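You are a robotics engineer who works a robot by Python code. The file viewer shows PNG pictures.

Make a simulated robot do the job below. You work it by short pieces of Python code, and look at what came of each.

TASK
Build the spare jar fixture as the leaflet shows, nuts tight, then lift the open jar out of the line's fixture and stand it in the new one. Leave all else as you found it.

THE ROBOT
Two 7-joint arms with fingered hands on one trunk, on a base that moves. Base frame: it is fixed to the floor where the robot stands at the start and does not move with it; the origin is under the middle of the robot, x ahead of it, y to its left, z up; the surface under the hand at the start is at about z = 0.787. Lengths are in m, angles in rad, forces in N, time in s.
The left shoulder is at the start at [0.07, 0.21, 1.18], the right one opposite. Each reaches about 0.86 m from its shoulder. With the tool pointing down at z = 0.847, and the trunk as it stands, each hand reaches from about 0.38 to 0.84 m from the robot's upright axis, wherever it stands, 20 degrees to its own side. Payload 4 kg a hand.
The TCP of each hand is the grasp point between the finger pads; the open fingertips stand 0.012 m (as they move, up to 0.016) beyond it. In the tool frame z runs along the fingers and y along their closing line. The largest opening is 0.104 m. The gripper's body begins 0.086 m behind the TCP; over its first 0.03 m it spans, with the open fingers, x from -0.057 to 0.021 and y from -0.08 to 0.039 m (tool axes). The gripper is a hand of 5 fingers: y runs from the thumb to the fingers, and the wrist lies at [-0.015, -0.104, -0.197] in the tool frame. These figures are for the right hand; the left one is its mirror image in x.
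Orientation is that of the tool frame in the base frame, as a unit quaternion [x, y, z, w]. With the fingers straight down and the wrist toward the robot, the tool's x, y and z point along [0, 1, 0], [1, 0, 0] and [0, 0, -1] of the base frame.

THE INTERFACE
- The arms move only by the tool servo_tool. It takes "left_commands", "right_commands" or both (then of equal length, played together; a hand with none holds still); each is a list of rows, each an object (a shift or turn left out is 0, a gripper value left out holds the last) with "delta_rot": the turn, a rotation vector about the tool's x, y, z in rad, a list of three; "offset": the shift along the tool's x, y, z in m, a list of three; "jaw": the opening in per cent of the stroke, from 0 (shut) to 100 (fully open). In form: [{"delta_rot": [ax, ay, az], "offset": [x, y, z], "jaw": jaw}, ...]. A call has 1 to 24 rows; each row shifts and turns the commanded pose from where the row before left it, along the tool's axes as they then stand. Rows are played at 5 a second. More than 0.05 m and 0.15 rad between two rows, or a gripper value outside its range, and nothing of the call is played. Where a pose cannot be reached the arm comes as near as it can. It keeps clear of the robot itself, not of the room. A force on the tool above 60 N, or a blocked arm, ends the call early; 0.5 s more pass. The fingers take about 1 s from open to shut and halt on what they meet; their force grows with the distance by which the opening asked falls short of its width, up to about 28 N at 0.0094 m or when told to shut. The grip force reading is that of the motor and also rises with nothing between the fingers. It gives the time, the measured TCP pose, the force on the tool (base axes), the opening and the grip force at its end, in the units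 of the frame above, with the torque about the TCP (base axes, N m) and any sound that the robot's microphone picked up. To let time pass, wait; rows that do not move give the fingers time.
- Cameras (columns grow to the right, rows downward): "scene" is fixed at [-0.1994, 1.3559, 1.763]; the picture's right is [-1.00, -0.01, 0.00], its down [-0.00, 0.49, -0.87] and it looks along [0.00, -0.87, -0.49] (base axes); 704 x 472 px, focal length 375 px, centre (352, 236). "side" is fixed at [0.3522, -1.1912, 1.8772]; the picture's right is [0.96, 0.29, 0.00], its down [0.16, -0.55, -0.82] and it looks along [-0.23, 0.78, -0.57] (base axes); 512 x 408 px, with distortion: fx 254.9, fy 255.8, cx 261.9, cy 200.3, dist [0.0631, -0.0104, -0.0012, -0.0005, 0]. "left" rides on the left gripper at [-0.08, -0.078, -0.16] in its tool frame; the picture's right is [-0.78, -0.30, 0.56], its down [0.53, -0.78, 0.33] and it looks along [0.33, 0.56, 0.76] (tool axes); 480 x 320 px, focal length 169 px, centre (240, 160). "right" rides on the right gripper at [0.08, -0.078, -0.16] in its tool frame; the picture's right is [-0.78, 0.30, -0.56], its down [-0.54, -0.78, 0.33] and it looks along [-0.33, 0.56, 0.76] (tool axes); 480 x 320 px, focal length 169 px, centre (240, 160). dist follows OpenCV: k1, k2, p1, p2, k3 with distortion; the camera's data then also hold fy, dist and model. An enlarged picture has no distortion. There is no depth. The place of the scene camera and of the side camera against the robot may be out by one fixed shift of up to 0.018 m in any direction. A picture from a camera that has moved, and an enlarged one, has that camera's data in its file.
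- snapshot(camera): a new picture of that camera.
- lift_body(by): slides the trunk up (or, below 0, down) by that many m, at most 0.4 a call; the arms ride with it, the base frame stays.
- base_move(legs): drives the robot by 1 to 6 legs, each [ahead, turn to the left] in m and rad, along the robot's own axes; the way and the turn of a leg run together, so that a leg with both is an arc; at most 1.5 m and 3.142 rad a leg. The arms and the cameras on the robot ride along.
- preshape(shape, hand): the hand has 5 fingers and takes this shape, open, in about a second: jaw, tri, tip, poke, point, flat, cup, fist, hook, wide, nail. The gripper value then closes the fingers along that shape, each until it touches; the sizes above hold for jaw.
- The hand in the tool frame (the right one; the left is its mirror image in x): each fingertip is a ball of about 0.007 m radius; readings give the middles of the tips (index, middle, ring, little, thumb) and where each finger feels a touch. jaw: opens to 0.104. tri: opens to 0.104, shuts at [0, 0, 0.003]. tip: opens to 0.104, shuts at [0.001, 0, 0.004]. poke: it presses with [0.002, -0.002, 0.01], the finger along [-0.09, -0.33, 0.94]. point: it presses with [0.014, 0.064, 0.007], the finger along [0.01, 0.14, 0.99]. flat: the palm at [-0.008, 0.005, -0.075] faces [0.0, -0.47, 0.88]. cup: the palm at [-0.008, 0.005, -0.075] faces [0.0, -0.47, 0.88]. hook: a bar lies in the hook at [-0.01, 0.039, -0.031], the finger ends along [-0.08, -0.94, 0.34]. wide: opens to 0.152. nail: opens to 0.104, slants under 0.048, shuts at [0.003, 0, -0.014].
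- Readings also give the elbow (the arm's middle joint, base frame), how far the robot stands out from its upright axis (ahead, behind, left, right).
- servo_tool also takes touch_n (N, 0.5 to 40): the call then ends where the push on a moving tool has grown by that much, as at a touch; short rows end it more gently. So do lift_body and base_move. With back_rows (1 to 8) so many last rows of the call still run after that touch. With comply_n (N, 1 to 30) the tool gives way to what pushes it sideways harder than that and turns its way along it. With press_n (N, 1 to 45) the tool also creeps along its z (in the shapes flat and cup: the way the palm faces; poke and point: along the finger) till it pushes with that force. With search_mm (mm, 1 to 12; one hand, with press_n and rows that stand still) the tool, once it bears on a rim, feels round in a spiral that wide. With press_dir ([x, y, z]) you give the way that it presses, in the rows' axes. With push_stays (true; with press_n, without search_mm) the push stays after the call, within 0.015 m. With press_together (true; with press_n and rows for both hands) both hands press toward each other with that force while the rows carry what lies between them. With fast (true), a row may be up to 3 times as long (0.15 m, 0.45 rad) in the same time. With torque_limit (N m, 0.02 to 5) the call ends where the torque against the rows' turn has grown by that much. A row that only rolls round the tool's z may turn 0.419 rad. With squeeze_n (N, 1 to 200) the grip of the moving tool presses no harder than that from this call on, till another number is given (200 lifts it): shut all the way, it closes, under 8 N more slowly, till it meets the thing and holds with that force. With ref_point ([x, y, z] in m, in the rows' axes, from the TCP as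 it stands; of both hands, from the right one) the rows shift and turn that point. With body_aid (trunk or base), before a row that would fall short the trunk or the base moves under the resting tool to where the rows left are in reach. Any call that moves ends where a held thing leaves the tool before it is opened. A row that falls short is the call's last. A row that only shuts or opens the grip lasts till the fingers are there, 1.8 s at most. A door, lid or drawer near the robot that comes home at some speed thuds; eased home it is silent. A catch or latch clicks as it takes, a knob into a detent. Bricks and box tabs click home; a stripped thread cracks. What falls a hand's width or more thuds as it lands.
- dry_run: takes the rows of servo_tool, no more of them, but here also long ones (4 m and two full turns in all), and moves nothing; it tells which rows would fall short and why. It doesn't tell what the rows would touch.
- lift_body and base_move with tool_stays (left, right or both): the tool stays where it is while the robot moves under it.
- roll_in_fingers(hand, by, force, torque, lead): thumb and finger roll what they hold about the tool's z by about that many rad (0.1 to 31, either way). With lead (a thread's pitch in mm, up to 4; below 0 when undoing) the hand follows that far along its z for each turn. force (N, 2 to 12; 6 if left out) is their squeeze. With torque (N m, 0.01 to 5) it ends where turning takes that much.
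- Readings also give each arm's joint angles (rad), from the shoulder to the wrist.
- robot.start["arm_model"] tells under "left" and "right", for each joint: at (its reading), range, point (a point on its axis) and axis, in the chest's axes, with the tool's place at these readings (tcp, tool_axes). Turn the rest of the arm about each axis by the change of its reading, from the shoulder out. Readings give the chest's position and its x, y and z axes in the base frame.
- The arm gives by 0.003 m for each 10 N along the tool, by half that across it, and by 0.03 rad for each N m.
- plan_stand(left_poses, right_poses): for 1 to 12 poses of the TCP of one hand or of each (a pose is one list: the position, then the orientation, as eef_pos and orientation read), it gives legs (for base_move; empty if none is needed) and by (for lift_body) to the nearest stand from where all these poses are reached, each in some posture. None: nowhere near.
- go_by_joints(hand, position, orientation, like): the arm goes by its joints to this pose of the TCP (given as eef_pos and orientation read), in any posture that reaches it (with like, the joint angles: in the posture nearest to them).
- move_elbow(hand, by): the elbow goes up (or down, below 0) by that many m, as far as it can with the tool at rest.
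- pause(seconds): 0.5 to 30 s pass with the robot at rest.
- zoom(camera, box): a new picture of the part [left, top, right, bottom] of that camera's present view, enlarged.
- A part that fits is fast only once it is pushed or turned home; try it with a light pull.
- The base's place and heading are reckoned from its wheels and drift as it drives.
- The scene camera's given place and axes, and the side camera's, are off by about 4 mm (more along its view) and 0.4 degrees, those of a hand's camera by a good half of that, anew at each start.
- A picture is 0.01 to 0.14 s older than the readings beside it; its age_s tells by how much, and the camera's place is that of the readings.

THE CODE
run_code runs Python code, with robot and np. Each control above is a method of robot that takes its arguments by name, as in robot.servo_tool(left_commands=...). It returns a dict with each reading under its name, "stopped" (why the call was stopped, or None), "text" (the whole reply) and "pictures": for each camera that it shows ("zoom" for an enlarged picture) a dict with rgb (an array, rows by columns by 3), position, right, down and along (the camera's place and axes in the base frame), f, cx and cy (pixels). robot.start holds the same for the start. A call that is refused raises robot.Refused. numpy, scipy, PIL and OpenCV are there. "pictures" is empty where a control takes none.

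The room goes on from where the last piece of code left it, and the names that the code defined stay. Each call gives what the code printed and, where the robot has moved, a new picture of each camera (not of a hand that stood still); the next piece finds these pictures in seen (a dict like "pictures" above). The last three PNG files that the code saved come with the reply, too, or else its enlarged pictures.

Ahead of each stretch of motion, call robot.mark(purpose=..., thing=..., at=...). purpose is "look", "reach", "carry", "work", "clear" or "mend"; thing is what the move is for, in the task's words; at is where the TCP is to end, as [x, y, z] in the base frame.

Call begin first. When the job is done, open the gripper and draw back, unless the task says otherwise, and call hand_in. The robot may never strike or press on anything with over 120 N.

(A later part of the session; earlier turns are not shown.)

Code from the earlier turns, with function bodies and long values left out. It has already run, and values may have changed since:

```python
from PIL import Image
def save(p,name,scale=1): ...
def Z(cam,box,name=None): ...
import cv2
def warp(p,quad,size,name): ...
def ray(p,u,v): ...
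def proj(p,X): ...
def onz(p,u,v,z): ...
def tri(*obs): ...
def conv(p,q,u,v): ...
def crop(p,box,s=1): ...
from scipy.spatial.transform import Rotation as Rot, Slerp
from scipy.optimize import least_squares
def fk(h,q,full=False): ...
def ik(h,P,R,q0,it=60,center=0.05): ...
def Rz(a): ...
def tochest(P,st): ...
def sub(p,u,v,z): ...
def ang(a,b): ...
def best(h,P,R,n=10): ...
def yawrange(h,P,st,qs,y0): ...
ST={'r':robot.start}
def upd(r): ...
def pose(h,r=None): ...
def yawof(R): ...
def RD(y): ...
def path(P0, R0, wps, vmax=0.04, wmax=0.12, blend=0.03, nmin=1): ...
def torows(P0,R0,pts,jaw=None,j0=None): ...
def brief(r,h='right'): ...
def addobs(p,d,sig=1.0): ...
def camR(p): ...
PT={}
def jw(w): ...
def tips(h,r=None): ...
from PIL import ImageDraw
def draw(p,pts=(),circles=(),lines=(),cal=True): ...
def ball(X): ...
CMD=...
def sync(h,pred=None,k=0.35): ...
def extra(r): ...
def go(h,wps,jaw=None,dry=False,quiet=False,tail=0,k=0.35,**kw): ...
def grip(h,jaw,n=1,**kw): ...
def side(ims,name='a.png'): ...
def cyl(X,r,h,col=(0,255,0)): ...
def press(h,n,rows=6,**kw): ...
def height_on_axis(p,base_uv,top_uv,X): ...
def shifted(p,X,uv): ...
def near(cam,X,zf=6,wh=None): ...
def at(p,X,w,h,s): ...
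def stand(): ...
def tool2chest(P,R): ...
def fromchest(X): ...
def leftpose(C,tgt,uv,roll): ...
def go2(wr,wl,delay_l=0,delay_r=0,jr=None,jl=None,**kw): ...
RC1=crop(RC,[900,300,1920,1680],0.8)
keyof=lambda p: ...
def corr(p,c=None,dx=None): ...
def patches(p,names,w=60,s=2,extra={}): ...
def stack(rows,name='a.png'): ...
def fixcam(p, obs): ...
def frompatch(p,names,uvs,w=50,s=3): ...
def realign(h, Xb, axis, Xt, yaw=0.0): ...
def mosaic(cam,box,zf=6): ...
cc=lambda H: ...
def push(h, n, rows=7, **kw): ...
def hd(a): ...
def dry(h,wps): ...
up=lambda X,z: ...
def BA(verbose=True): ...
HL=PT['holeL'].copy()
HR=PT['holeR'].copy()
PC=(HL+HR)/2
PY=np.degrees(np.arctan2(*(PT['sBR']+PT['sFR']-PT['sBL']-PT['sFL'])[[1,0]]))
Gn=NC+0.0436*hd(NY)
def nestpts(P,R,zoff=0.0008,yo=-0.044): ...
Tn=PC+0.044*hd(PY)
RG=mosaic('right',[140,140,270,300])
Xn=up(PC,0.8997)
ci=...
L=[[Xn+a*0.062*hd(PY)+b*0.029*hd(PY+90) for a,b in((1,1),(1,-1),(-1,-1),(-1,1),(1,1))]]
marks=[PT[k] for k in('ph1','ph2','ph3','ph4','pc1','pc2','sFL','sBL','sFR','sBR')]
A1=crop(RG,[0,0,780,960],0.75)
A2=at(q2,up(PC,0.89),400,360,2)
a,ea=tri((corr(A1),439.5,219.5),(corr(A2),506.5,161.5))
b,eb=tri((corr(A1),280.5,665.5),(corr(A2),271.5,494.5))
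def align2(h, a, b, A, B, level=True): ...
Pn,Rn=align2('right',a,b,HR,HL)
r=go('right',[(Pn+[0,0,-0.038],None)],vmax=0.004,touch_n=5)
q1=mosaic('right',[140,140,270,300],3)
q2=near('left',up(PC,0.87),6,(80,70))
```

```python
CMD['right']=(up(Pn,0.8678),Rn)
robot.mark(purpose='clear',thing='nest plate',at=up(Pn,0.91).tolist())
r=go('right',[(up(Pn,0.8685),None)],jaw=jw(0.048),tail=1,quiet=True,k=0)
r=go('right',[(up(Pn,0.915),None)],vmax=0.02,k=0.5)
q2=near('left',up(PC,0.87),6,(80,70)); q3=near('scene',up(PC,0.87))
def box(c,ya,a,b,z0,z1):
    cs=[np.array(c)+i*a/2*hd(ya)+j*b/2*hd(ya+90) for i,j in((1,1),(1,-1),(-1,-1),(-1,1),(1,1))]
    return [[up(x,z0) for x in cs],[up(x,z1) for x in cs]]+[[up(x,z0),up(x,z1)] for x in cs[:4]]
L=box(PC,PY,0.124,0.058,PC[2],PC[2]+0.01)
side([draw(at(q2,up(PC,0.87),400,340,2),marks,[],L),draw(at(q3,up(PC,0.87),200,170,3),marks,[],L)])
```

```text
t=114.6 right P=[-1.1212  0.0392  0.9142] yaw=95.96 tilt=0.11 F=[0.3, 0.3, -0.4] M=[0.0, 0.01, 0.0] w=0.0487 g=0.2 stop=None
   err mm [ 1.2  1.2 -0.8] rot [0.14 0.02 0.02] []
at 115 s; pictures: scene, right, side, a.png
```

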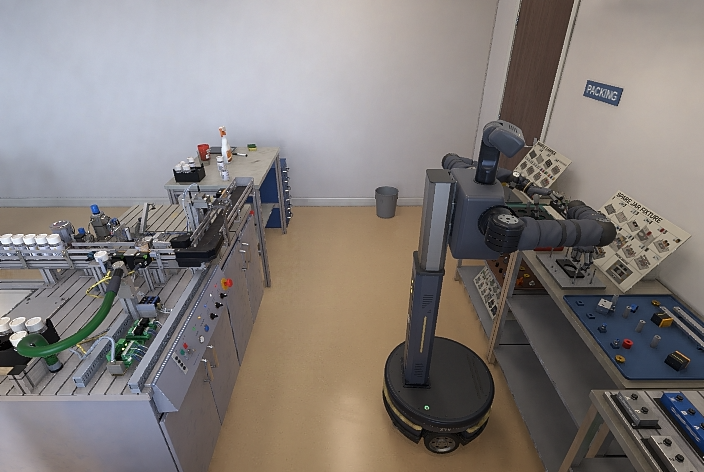

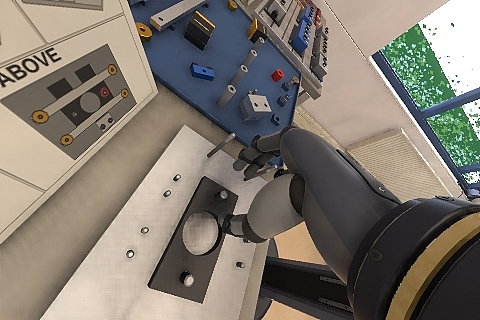

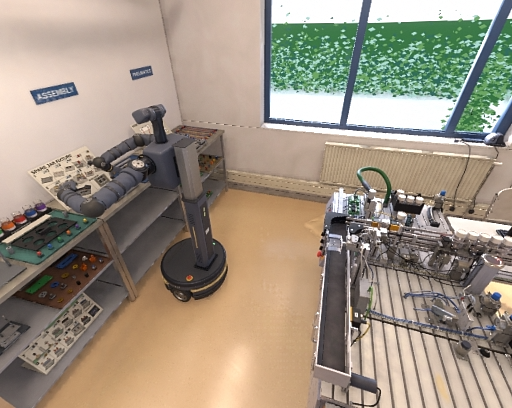

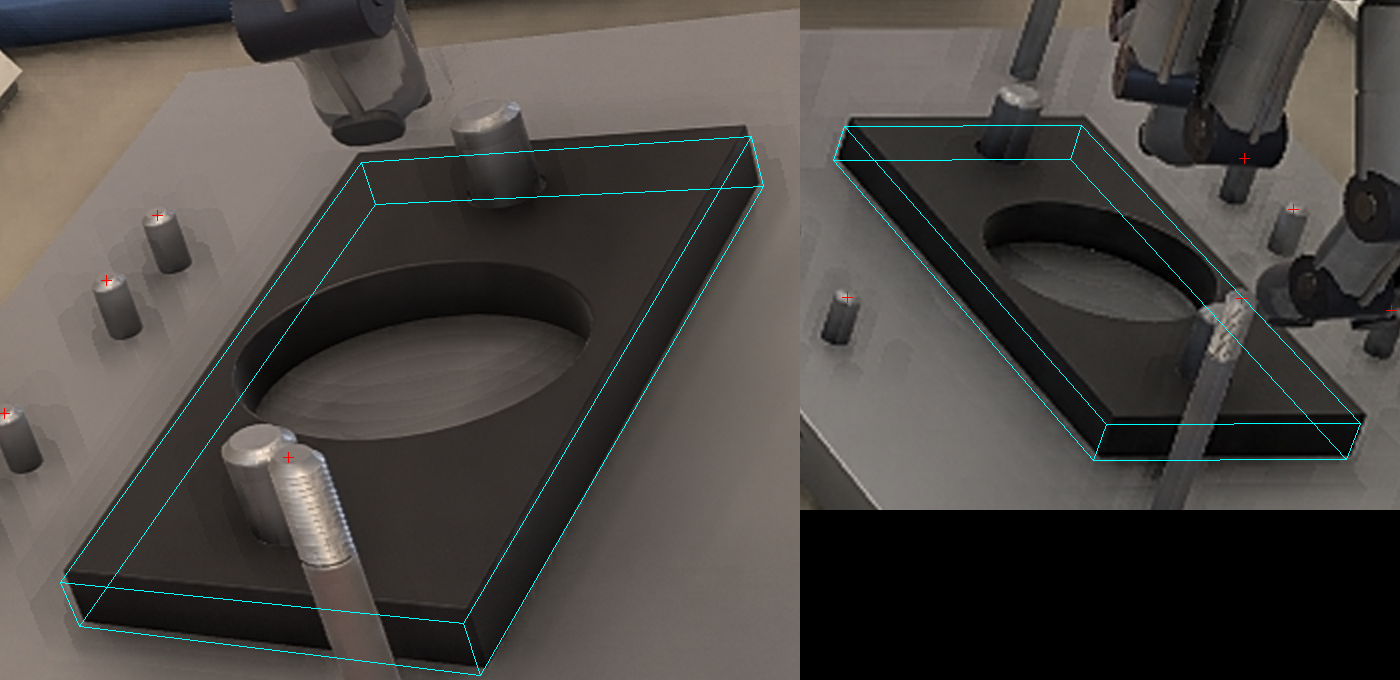

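```python
B0=PT['bush'].copy(); Rw=RD(135); Gb=up(B0-Rw@np.array([0,0.001,0]),0.861)
robot.mark(purpose='reach',thing='red bush',at=Gb.tolist())
P=CMD['right'][0]
r=go('right',[(up(P,0.955),None),([-1.125,0.16,0.955],RD(115)),(up(Gb,0.93)+[0,-0.02,0],Rw),(up(Gb,0.888),None)],jaw=jw(0.04),k=0.4)
q1=near('right',B0,6,(110,80))
draw(q1,[B0,PT['fit2'],PT['fit1'],PT['sp4']],[(B0,0.0115),(B0,0.0055),(up(B0,0.8436),0.0115)]).save('a.png')
```

```text
t=117.7 right P=[-1.1338  0.4192  0.8882] yaw=135.03 tilt=0.34 F=[0.6, 0.5, 0.0] M=[-0.04, 0.0, -0.01] w=0.0398 g=0.0 stop=None
   err mm [-1.3  1.1  0.2] rot [0.32 0.13 0.03] []
at 118 s; pictures: scene, right, side, a.png
```

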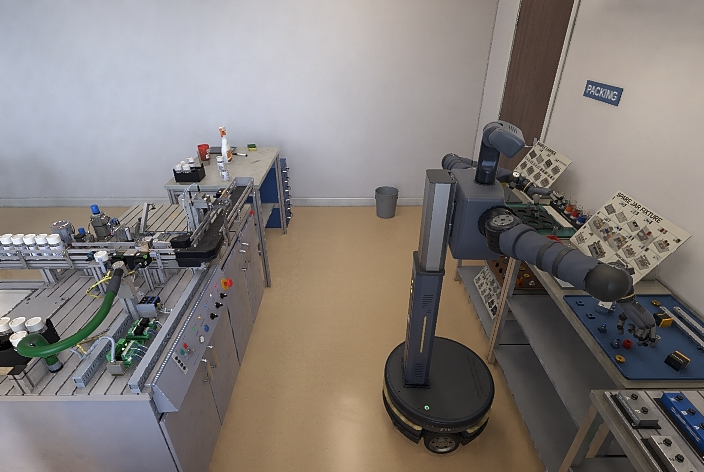

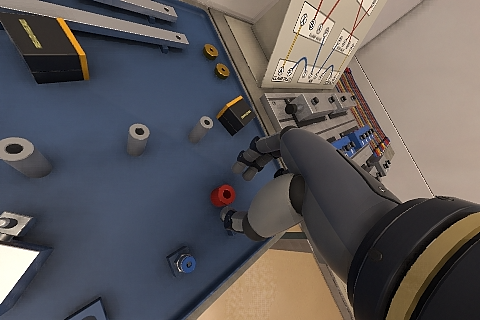

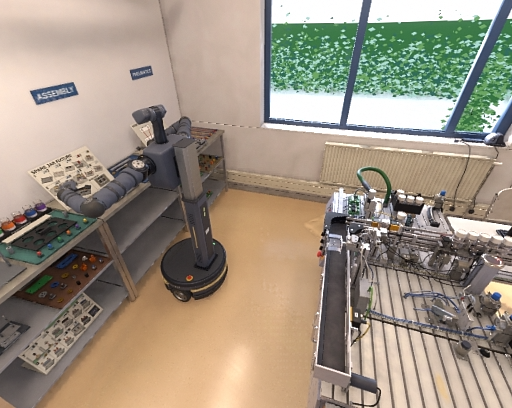

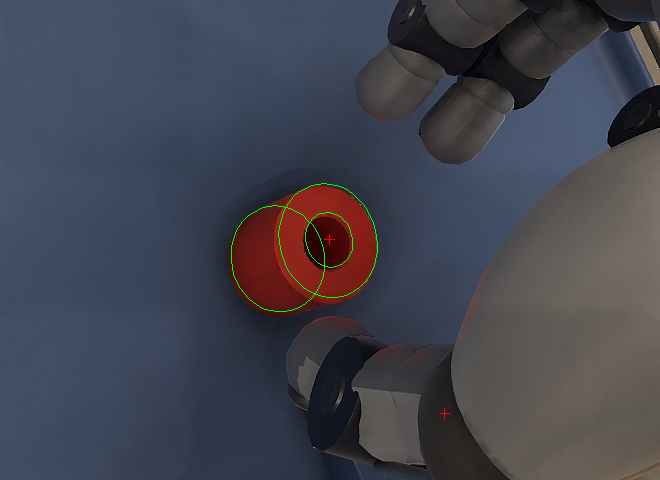

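```python
RH=mosaic('right',[0,0,270,290])
r=go('right',[(Gb,Rw)],vmax=0.012,k=0.2,quiet=True)
r=grip('right',0,squeeze_n=20)
Rw2=RD(185); Tb=up(HR+[-0.0003,0.0003,0]-Rw2@np.array([0,0.001,0]),0.8855+0.004+0.0174)
robot.mark(purpose='carry',thing='red bush',at=up(Tb,0.885).tolist())
r=go('right',[(up(Gb,0.93),None),([-1.125,0.3,0.96],RD(155)),(up(Tb,0.96)+[0,0.01,0],Rw2),(Tb,None)],blend=0.02,k=0.2)
Xg=HR+[0,0,0.04]; q1=near('right',Xg); q2=near('left',Xg)
ci=[(HR+[0,0,0.028],0.005,(255,0,0)),(HR+[0,0,0.012],0.0055,(255,0,0))]+cyl(HR+[0,0,0.034],0.012,0.022)+[(HR+[0,0,0.056],0.0055)]
A1=at(q1,Xg,280,220,2); A2=at(q2,Xg,180,170,3)
side([draw(A1,marks,ci),draw(A2,marks,ci)])
```

```text
t=120.4 right P=[-1.1316  0.4176  0.8597] yaw=134.92 tilt=0.23 F=[-0.1, 0.0, -0.1] M=[0.0, 0.0, -0.01] w=0.0173 g=17.7 stop=None
    [0.0076, 0.0153, 0.0036] [0.0015, -0.0164, 0.0031] ['left_mean force: [-0.16, -0.13, 0.07]', 'right_mean force: [0.09, 0.03, 0.07]', 'right_touch: [[0.0054, 0.0108, 0.0041], [-0.0061, 0.0086, 0.0037], -, -, [0.0009, -0.012, 0.0027]]']
t=123.7 right P=[-1.119   0.0384  0.907 ] yaw=185.19 tilt=0.11 F=[0.0, -0.5, -0.3] M=[-0.02, 0.01, -0.02] w=0.0151 g=20.0 stop=None
   err mm [ 1.8 -1.6  0.1] rot [-0.08 -0.08  0.19] ['right_touch: [[0.0052, 0.0094, 0.0042], [-0.0073, 0.0084, 0.0037], -, -, [0.0004, -0.0106, 0.0024]]']
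at 124 s; pictures: scene, right, side, a.png
```

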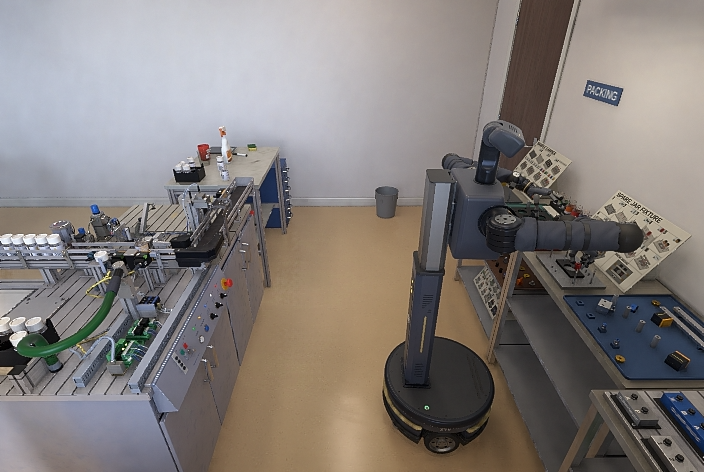

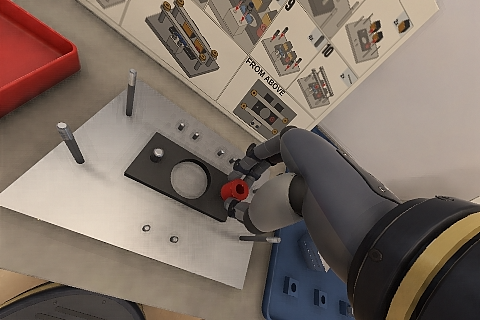

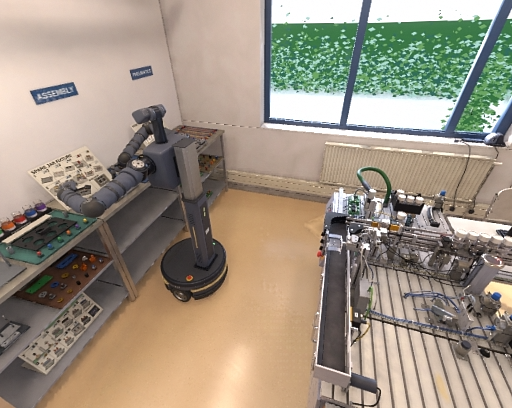

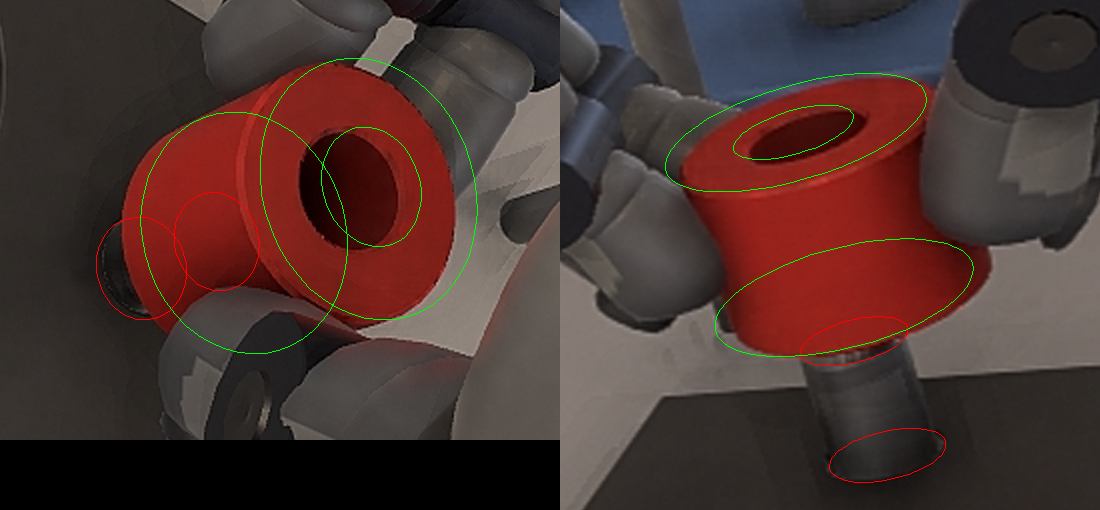

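```python
t_,e1=tri((corr(A1),352.5,189.5),(corr(A2),248.5,134.5)); b_,e2=tri((corr(A1),226.5,236.5),(corr(A2),303.5,297.5))
print((t_-HR)*1000,e1,(b_-HR)*1000,e2)
d=HR+[-0.0002,0.0002,0]-(0.3*t_+0.7*b_); d[2]=0; P,R=CMD['right']; Pn=P+d
robot.mark(purpose='work',thing='red bush',at=up(Pn,0.885).tolist())
r=go('right',[(Pn+[0,0,-0.001],None)],quiet=True,k=0)
r=go('right',[(Pn+[0,0,-0.027],None)],vmax=0.004,touch_n=5)
def look(Xg,ci=(),L=(),wr=280,wl=180,sr=1.6,sl=2.4,pts=None):
    global A1,A2
    pts=marks if pts is None else pts
    q1=near('right',Xg,6,(max(80,wr/6+4),max(53,wr*0.8/6+4))); q2=near('left',Xg,6,(max(80,wl/6+4),max(53,wl*0.85/6+4)))
    A1=at(q1,Xg,wr,wr*0.8,sr); A2=at(q2,Xg,wl,wl*0.85,sl)
    side([draw(A1,pts,ci,L),draw(A2,pts,ci,L)]); print('left picture starts at x =',A1['rgb'].shape[1])
look(HR+[0,0,0.023],cyl(HR+[0,0,0.012],0.012,0.022))
```

```text
[ 2.3332 -2.1356 56.8814] [0.0003276214337407237, 0.0003276214337407241] [ 3.0638 -2.3586 35.4483] [0.0004785473515179807, 0.0004785473515178026]
t=126.5 right P=[-1.1229  0.0421  0.8857] yaw=185.11 tilt=0.11 F=[-0.2, -0.8, 0.9] M=[0.0, 0.01, 0.0] w=0.0133 g=20.2 stop=stopped in row 9 (right hand): the force on the tool changed by as much as was asked; the commanded pose now lies on the row's line, as far along as the tool got
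   err mm [ 0.6 -0.1  5.8] rot [-0.07  0.09  0.07] ['right_touch: [[0.0077, 0.0099, 0.0046], [-0.0061, 0.0092, 0.0044], -, -, [0.0007, -0.0121, 0.0027]]', "stopped in row 9 (right hand): the force on the tool changed by as much as was asked; the commanded pose now lies on the row's line, as far along as the tool got"]
left picture starts at x = 448
at 126 s; pictures: scene, right, side, a.png
```

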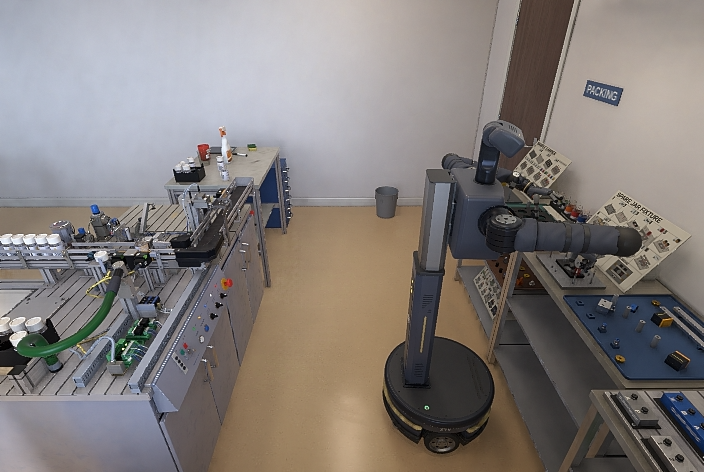

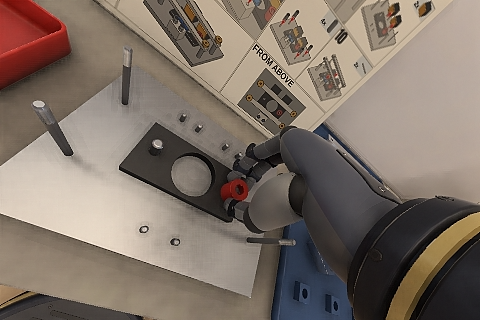

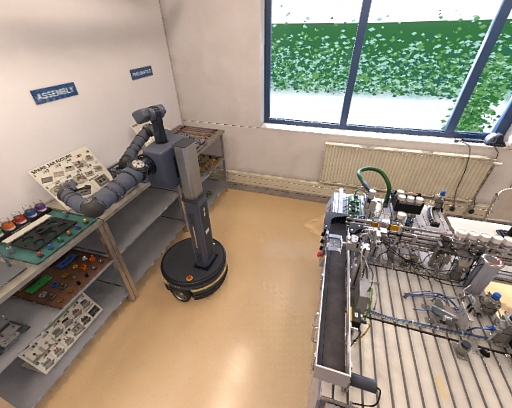

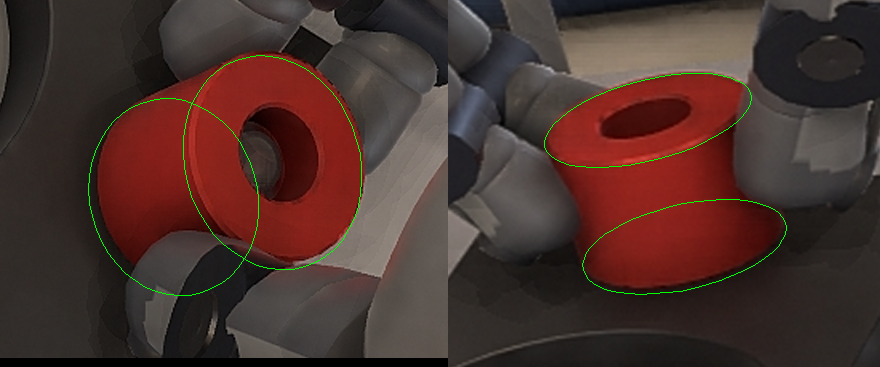

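```python
CMD['right']=(up(Pn,0.8857),R)
r=push('right',16,6)
look(HR+[0,0,0.023],cyl(HR+[0,0,0.012],0.012,0.022))
```

```text
t=128.0 right P=[-1.1233  0.0418  0.8825] yaw=185.11 tilt=0.34 F=[1.4, 0.2, 15.4] M=[0.01, -0.02, -0.04] w=0.0138 g=19.6 stop=None
    ['right_mean force: [1.56, 0.05, 12.54]', 'right_touch: [[0.0076, 0.0091, 0.0038], [-0.0073, 0.0091, 0.0054], -, -, [0.0011, -0.0119, 0.0028]]']
left picture starts at x = 448
at 128 s; pictures: scene, side, a.png
```

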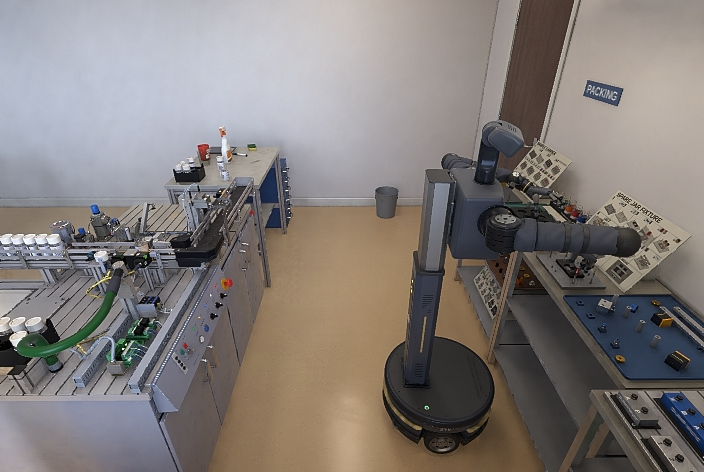

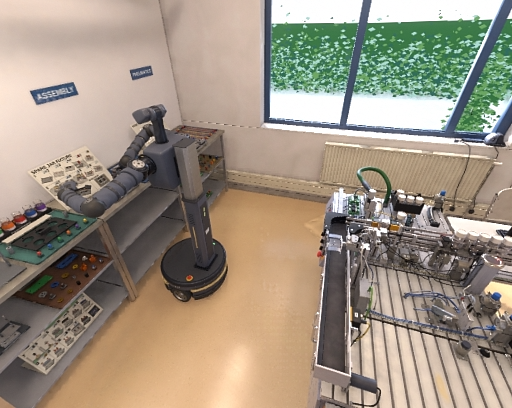

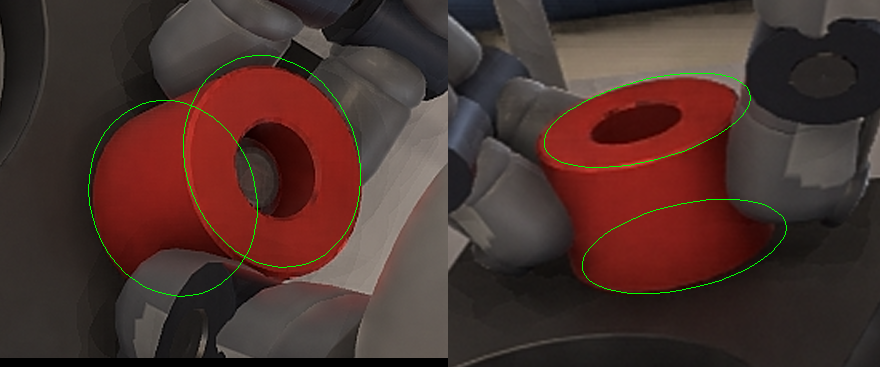

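```python
robot.mark(purpose='clear',thing='red bush',at=up(Pn,0.92).tolist())
r=go('right',[(up(Pn,0.886),None)],jaw=jw(0.04),tail=1,quiet=True,k=0)
r=go('right',[(up(Pn,0.925),None)],vmax=0.02,k=0.5)
look(HR+[0,0,0.023],cyl(HR+[0,0,0.012],0.012,0.022)+[(HR+[0,0,0.034],0.0055),(PC+[0,0,0.012],0.0245)],box(PC,PY,0.124,0.058,PC[2],PC[2]+0.012),wr=300,wl=200,sr=2,sl=3.5)
save(RH,'b.png',0.7)
```

```text
t=130.2 right P=[-1.1236  0.0415  0.9257] yaw=185.11 tilt=0.00 F=[0.0, -0.7, 0.4] M=[0.0, 0.01, -0.01] w=0.0374 g=0.1 stop=None
   err mm [-0.1 -0.7  0.7] rot [0.02 0.02 0.07] []
left picture starts at x = 600
at 130 s; pictures: scene, right, side, a.png, b.png
```

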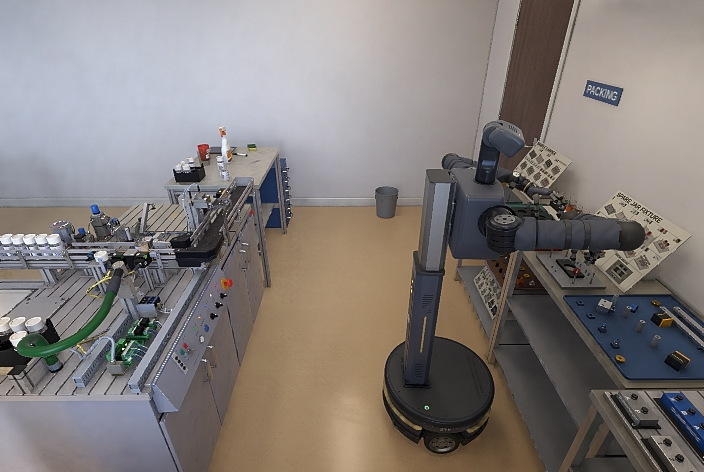

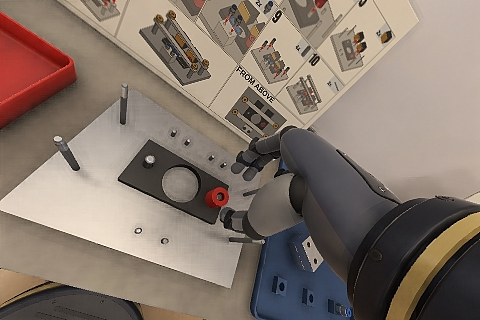

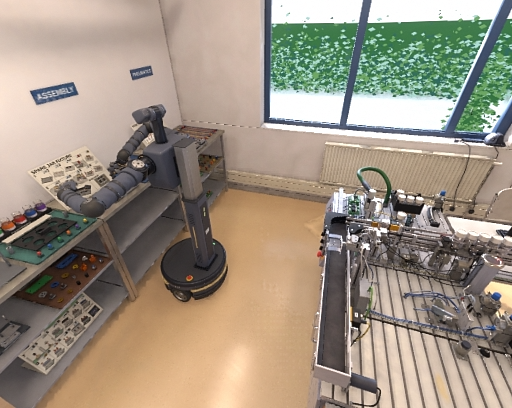

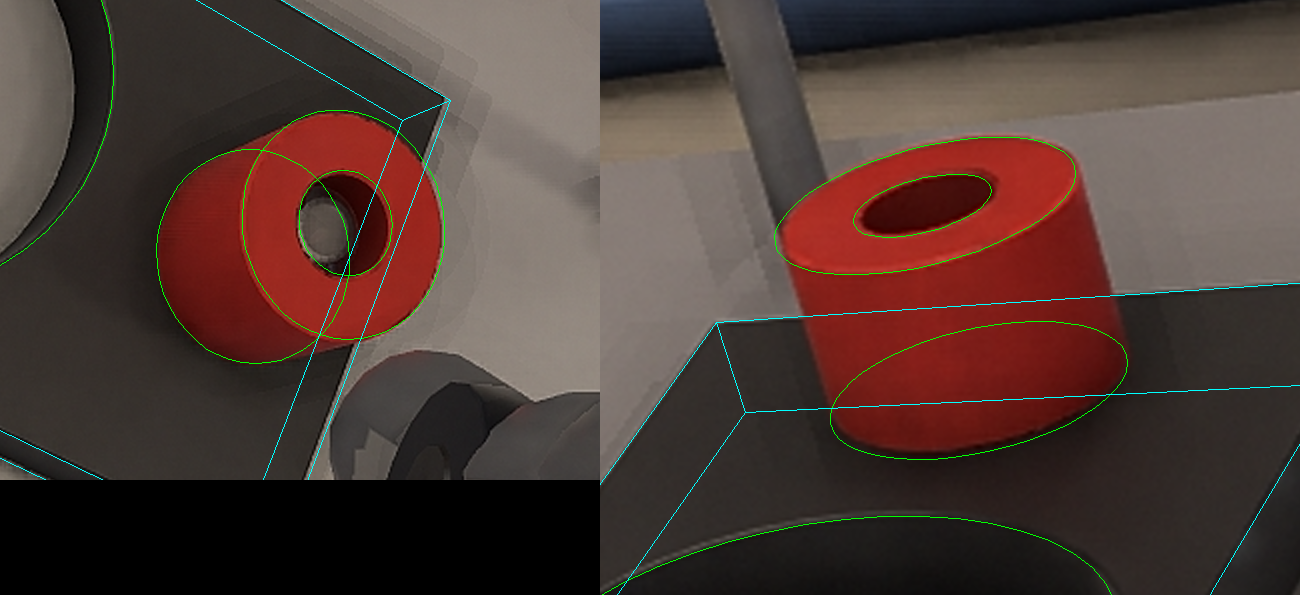

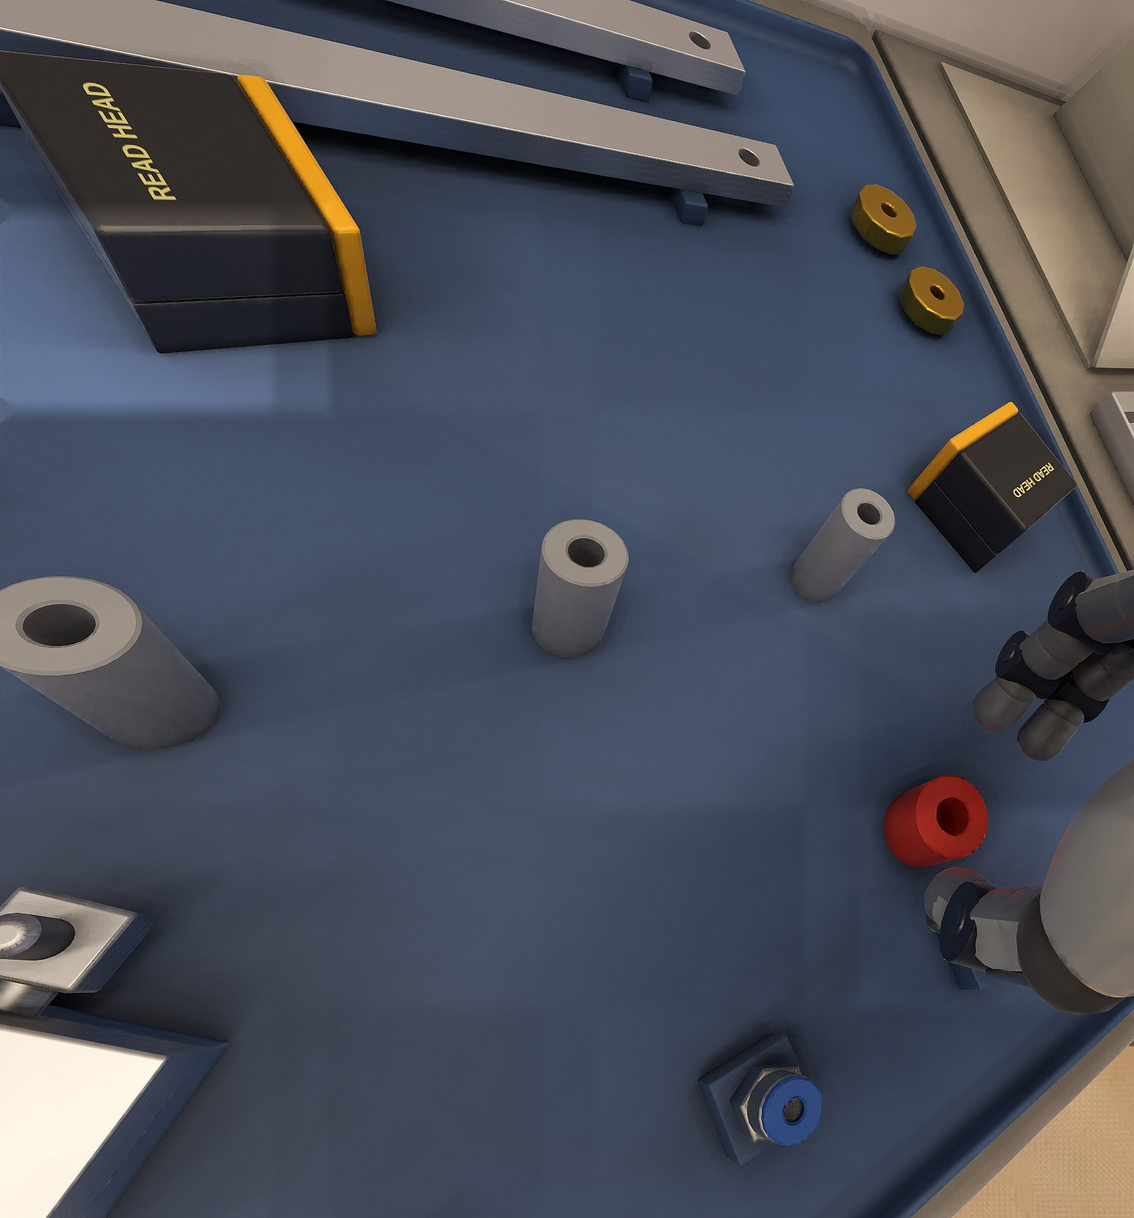

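```python
TV=mosaic('right',[225,80,305,150],6)
save(TV,'b.png',2)
RH1=crop(RH,[0,0,1620,1740],0.7)
fixcam(RH1,[(PT['sp2'],59,623),(PT['sp3'],586,552),(PT['sp4'],868,513),(PT['rail1b'],749,157),(PT['rail2b'],699,40),(PT['nut3'],889,209),(PT['nut4'],937,292),(PT['fit1'],793,1108)])
c=corr(RH1); ZF=0.8437
print('rh1 bottom',onz(c,160,352,ZF),onz(c,352,336,ZF),onz(c,376,334,ZF))
print('rh1 top',tri((c,103,232),(corr(RC1),514.5,284.5)),tri((c,332,232),(corr(RC1),574.5,340)))
side([crop(RC1,[480,200,640,380],4),crop(RH1,[890,380,1090,590],3.4)])
for k in('ph1','ph2','ph3','ph4','pc1','pc2','sFL','sBR'): d=PT[k]-PC; print(k,round(d@hd(PY)*1000,1),round(d@hd(PY+90)*1000,1))
```

```text
fix right [ 0.2  0.6 -0.   1.2  0.1  0.4] rms 0.85
rh1 bottom [-1.2878  0.2771  0.8437] [-1.297   0.3102  0.8437] [-1.2983  0.315   0.8437]
rh1 top (array([-1.308 ,  0.2745,  0.8527]), [0.0018324140139065925, 0.0018324140139066118]) (array([-1.3155,  0.3134,  0.8514]), [0.004992417620768028, 0.004992417620768042])
ph1 -42.7 57.7
ph2 -21.0 57.9
ph3 21.0 57.9
ph4 43.2 57.9
pc1 -15.0 -66.2
pc2 15.0 -66.1
sFL -97.9 -35.2
sBR 98.1 34.7
at 130 s; pictures: b.png, a.png
```

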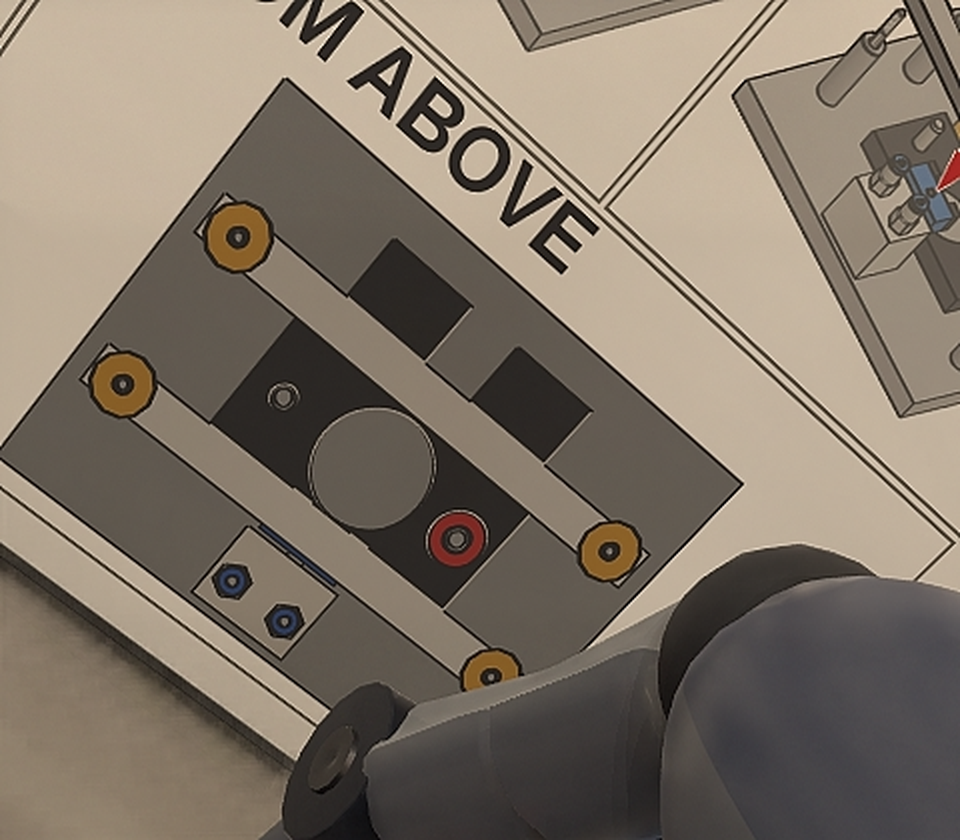

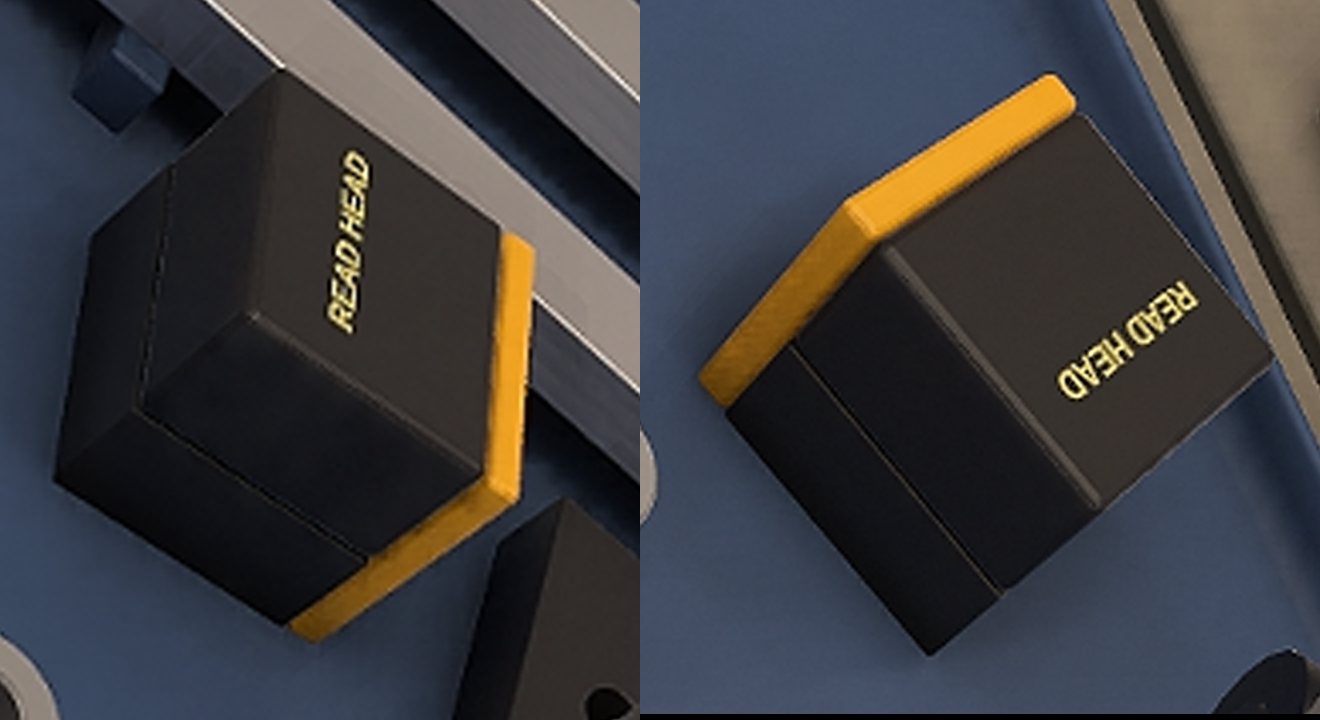

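```python
src=np.float32([[238,237],[609,551],[122,384],[491,677],[283,396],[456,539]]); dst=np.float32([[-98,35],[98,35],[-98,-35],[98,-35],[-46,0],[46,0]])
Hm,_=cv2.findHomography(src,dst)
f=lambda u,v: np.round(cv2.perspectiveTransform(np.float32([[[u,v]]]),Hm)[0,0],1)
for n_,uv in {'cBL':(286,78),'cBR':(743,484),'hL bl':(394,238),'hL br':(473,306),'hR bl':(518,346),'hR br':(593,410),'cyl fl':(191,591),'cyl fr':(280,659),'cyl bl':(247,526),'cyl br':(336,595),'fitL':(231,581),'fitR':(284,621),'jawL':(258,529),'jawR':(333,588),'nest':(444,607),'padL':(293,487),'padR':(369,548),'dow':(456,539),'rail':(229,194)}.items(): print(n_,f(*uv))
Ca=crop(RC1,[480,200,640,380],4); Cb=crop(RH1,[890,380,1090,590],3.4)
# body frame: u along the orange face's normal, v to its left; black body length Lb, width W, height H
def corner(x,su,sv,top): return np.array([x[0],x[1],ZF+(x[5] if top else 0)])+su*x[3]/2*hd(x[2])+sv*x[4]/2*hd(x[2]+90)
o1=[(Ca,280,68,-1,1,1),(Ca,253,315,-1,-1,1),(Ca,483,470,1,-1,1),(Ca,501,231,1,1,1),(Ca,55,480,-1,-1,0),(Ca,91,239,-1,1,0),(Ca,287,627,1,-1,0),(RH1,160,352,-1,-1,0),(RH1,352,336,1,-1,0),(RH1,102,233,-1,-1,1),(RH1,332,233,1,-1,1)]
o2=[(Cb,246,248,1,1,1),(Cb,443,112,1,-1,1),(Cb,635,355,-1,-1,1),(Cb,458,507,-1,1,1),(Cb,291,657,-1,1,0),(Cb,86,411,1,1,0)]
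def rs(x):
    xa=[x[0],x[1],x[2]*1000,*x[6:]]; xb=[x[3],x[4],x[5]*1000,*x[6:]]
    return np.concatenate([(proj(corr(o[0]),corner(xx,*o[3:]))-np.array(o[1:3])-.5)*1014/o[0]['f'] for xx,oo in((xa,o1),(xb,o2)) for o in oo])
s=least_squares(rs,[-1.31,0.29,0.105,-1.24,0.49,0.208,0.035,0.04,0.04],x_scale=0.001); print(s.x,np.round(s.fun,1))
RH1P=(s.x[:2].copy(),s.x[2]*1000); RH2P=(s.x[3:5].copy(),s.x[5]*1000); RHD=s.x[6:]
xx=[*RH2P[0],RH2P[1],*RHD]; print('orange',[(np.round((onz(corr(Cb),*uv,z)-up(xx,z))@hd(xx[2])*1000,1),np.round((onz(corr(Cb),*uv,z)-up(xx,z))@hd(xx[2]+90)*1000,1)) for uv,z in(((207,206),ZF+RHD[2]),((410,72),ZF+RHD[2]),((57,376),ZF))])
```

```text
cBL [-119.9   88.5]
cBR [120.4  88.2]
hL bl [-52.   71.4]
hL br [-11.6  71.6]
hR bl [12.3 71.4]
hR br [52.5 71.8]
cyl fl [-23.9 -83.7]
cyl fr [ 23.7 -83.6]
cyl bl [-23.6 -48.5]
cyl br [ 23.5 -48.1]
fitL [-13.9 -70.2]
fitR [ 14.2 -69.9]
jawL [-19.3 -46.7]
jawR [ 20.6 -46.6]
nest [ 61.7 -24.4]
padL [-19.5 -24.8]
padR [ 20.9 -24.8]
dow [45.9 -0.1]
rail [-110.4   44.8]
[-1.3113  0.2887  0.1053 -1.2405  0.4868  0.2069  0.0341  0.0394  0.0329] [-0.6 -0.2 -2.1  1.2 -0.8  3.4 -0.5 -0.  -0.4  0.5  0.7 -0.2 -2.2 -0.1  2.5 -0.5  1.1  0.6 -1.6 -0.7 -0.8 -1.6 -2.1 -1.3 -0.4  0.2  0.5  0.4  0.5  1.4 -0.1
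 -2.   1.7  1.3]
orange [(np.float64(22.1), np.float64(19.9)), (np.float64(22.7), np.float64(-19.8)), (np.float64(22.5), np.float64(19.8))]
at 130 s; pictures: none, as the robot has not moved
```

```python
P,R=CMD['right']; q=near('left',P+[0,0,0.035],6,(80,85))
Lg=[]
for y in np.arange(-0.06,0.081,0.02): Lg.append([P+R@np.array([0.012,y,z]) for z in(-0.1,0.02)])
for z in np.arange(-0.1,0.021,0.02): Lg.append([P+R@np.array([0.012,y,z]) for y in(-0.06,0.08)])
# rectify onto the tool plane x=0.012
S=6000; quad=[proj(corr(q),P+R@np.array([0.012,y,z]))-.5 for y,z in((0.08,-0.09),(-0.07,-0.09),(-0.07,0.02),(0.08,0.02))]
im=Image.fromarray(warp(q,quad,(900,660),'a.png')); d=ImageDraw.Draw(im)
for y in range(-60,81,20): d.line([(80-y)*6,0,(80-y)*6,660],fill=(0,255,255)); d.text(((80-y)*6+2,2),str(y),fill=(255,255,0))
for z in range(-80,21,20): d.line([0,(z+90)*6,900,(z+90)*6],fill=(0,255,255)); d.text((2,(z+90)*6+2),str(z),fill=(255,255,0))
im.save('a.png'); print(ST['r']['right_fingertips'], R.T@(corr(q)['position']-P))
```

```text
[[0.0087, 0.0266, 0.005], [-0.0091, 0.0272, 0.0039], [-0.025, -0.0067, -0.0563], [-0.0366, -0.0071, -0.0624], [0.0002, -0.0277, 0.0026]] [ 0.3551 -0.1677 -0.1777]
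at 130 s; pictures: a.png
```

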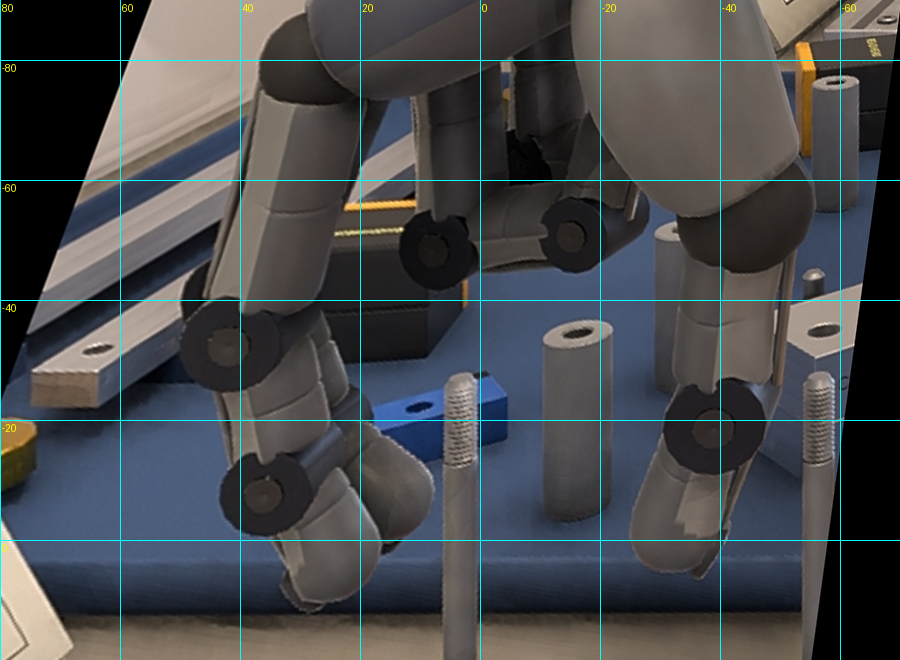

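```python
def pl(x,y,z=0): return PC+x/1000*hd(PY)+y/1000*hd(PY+90)+[0,0,z/1000]
P=CMD['right'][0]
G1=np.r_[RH1P[0],0.8725]-0.003*hd(RH1P[1]); Y1=RH1P[1]+90; T1=pl(32,57,28.8)
G2=np.r_[RH2P[0],0.8725]+0.0025*hd(RH2P[1]); Y2=RH2P[1]-180; T2=pl(-32,51.5,28.8)
r=dry('right',[(up(P,0.96),None),(up(G1,0.94),RD(Y1)),(G1,None),(up(G1,0.97),None),([-1.22,0.15,0.97],RD(145)),(up(T1,0.96),RD(PY)),(T1,None)])
r=dry('right',[(up(P,0.96),None),([-1.2,0.3,0.97],RD(100)),(up(G2,0.95),RD(Y2)),(G2,None),(up(G2,0.97),None),([-1.2,0.3,0.97],RD(100)),(up(T2,0.97),RD(PY+90)),(T2,None)])
```

```text
every row is in reach
right fingertips at the last pose, as now bent (base frame): [[-1.188, 0.045, 0.88], [-1.171, 0.048, 0.881], [-1.151, 0.016, 0.941], [-1.14, 0.016, 0.947], [-1.174, -0.007, 0.882]]
every row is in reach
right fingertips at the last pose, as now bent (base frame): [[-1.19, -0.054, 0.88], [-1.193, -0.037, 0.881], [-1.16, -0.017, 0.941], [-1.161, -0.006, 0.947], [-1.137, -0.04, 0.882]]
at 130 s; pictures: scene, side
```

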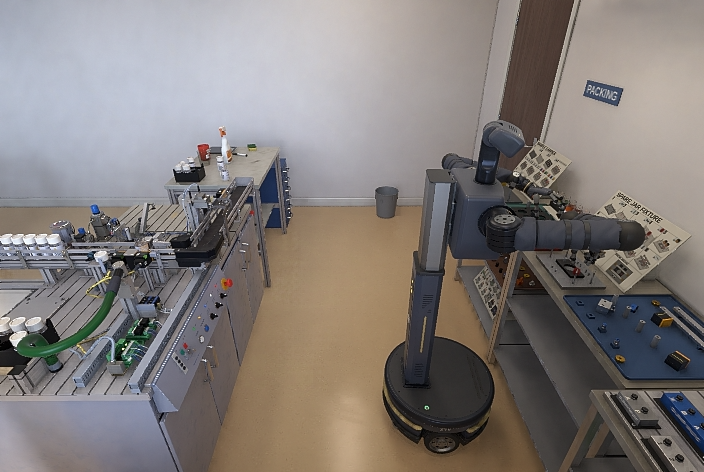

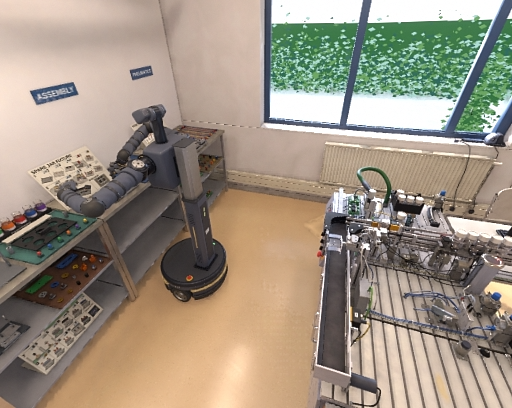

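```python
robot.mark(purpose='reach',thing='first read head',at=G1.tolist())
r=go('right',[(up(P,0.955),None),([-1.2,0.2,0.955],RD(190)),(up(G1,0.93),RD(Y1)),(up(G1,0.897),None)],jaw=jw(0.05),k=0.4)
def rhbox(c,nrm,z0):
    c=np.r_[c[:2],0]; return box(c,nrm,0.0345,0.04,z0,z0+0.0335)+box(c+0.0198*hd(nrm),nrm,0.005,0.04,z0,z0+0.0335)[1:2]
q1=near('right',G1,6,(110,90))
draw(q1,[PT['jaw'],PT['rail1a']],[],rhbox(*RH1P,ZF)).save('a.png'); print(r['right_joint angles'])
```

```text
t=132.8 right P=[-1.3097  0.2871  0.8956] yaw=195.11 tilt=0.34 F=[-0.4, 0.2, 0.0] M=[0.0, 0.0, -0.02] w=0.0477 g=0.0 stop=None
   err mm [ 0.8  1.3 -1.4] rot [-0.21 -0.27 -0.16] []
[1.656, 0.738, -1.986, 1.41, -1.841, 0.667, -2.482]
at 133 s; pictures: scene, right, side, a.png
```

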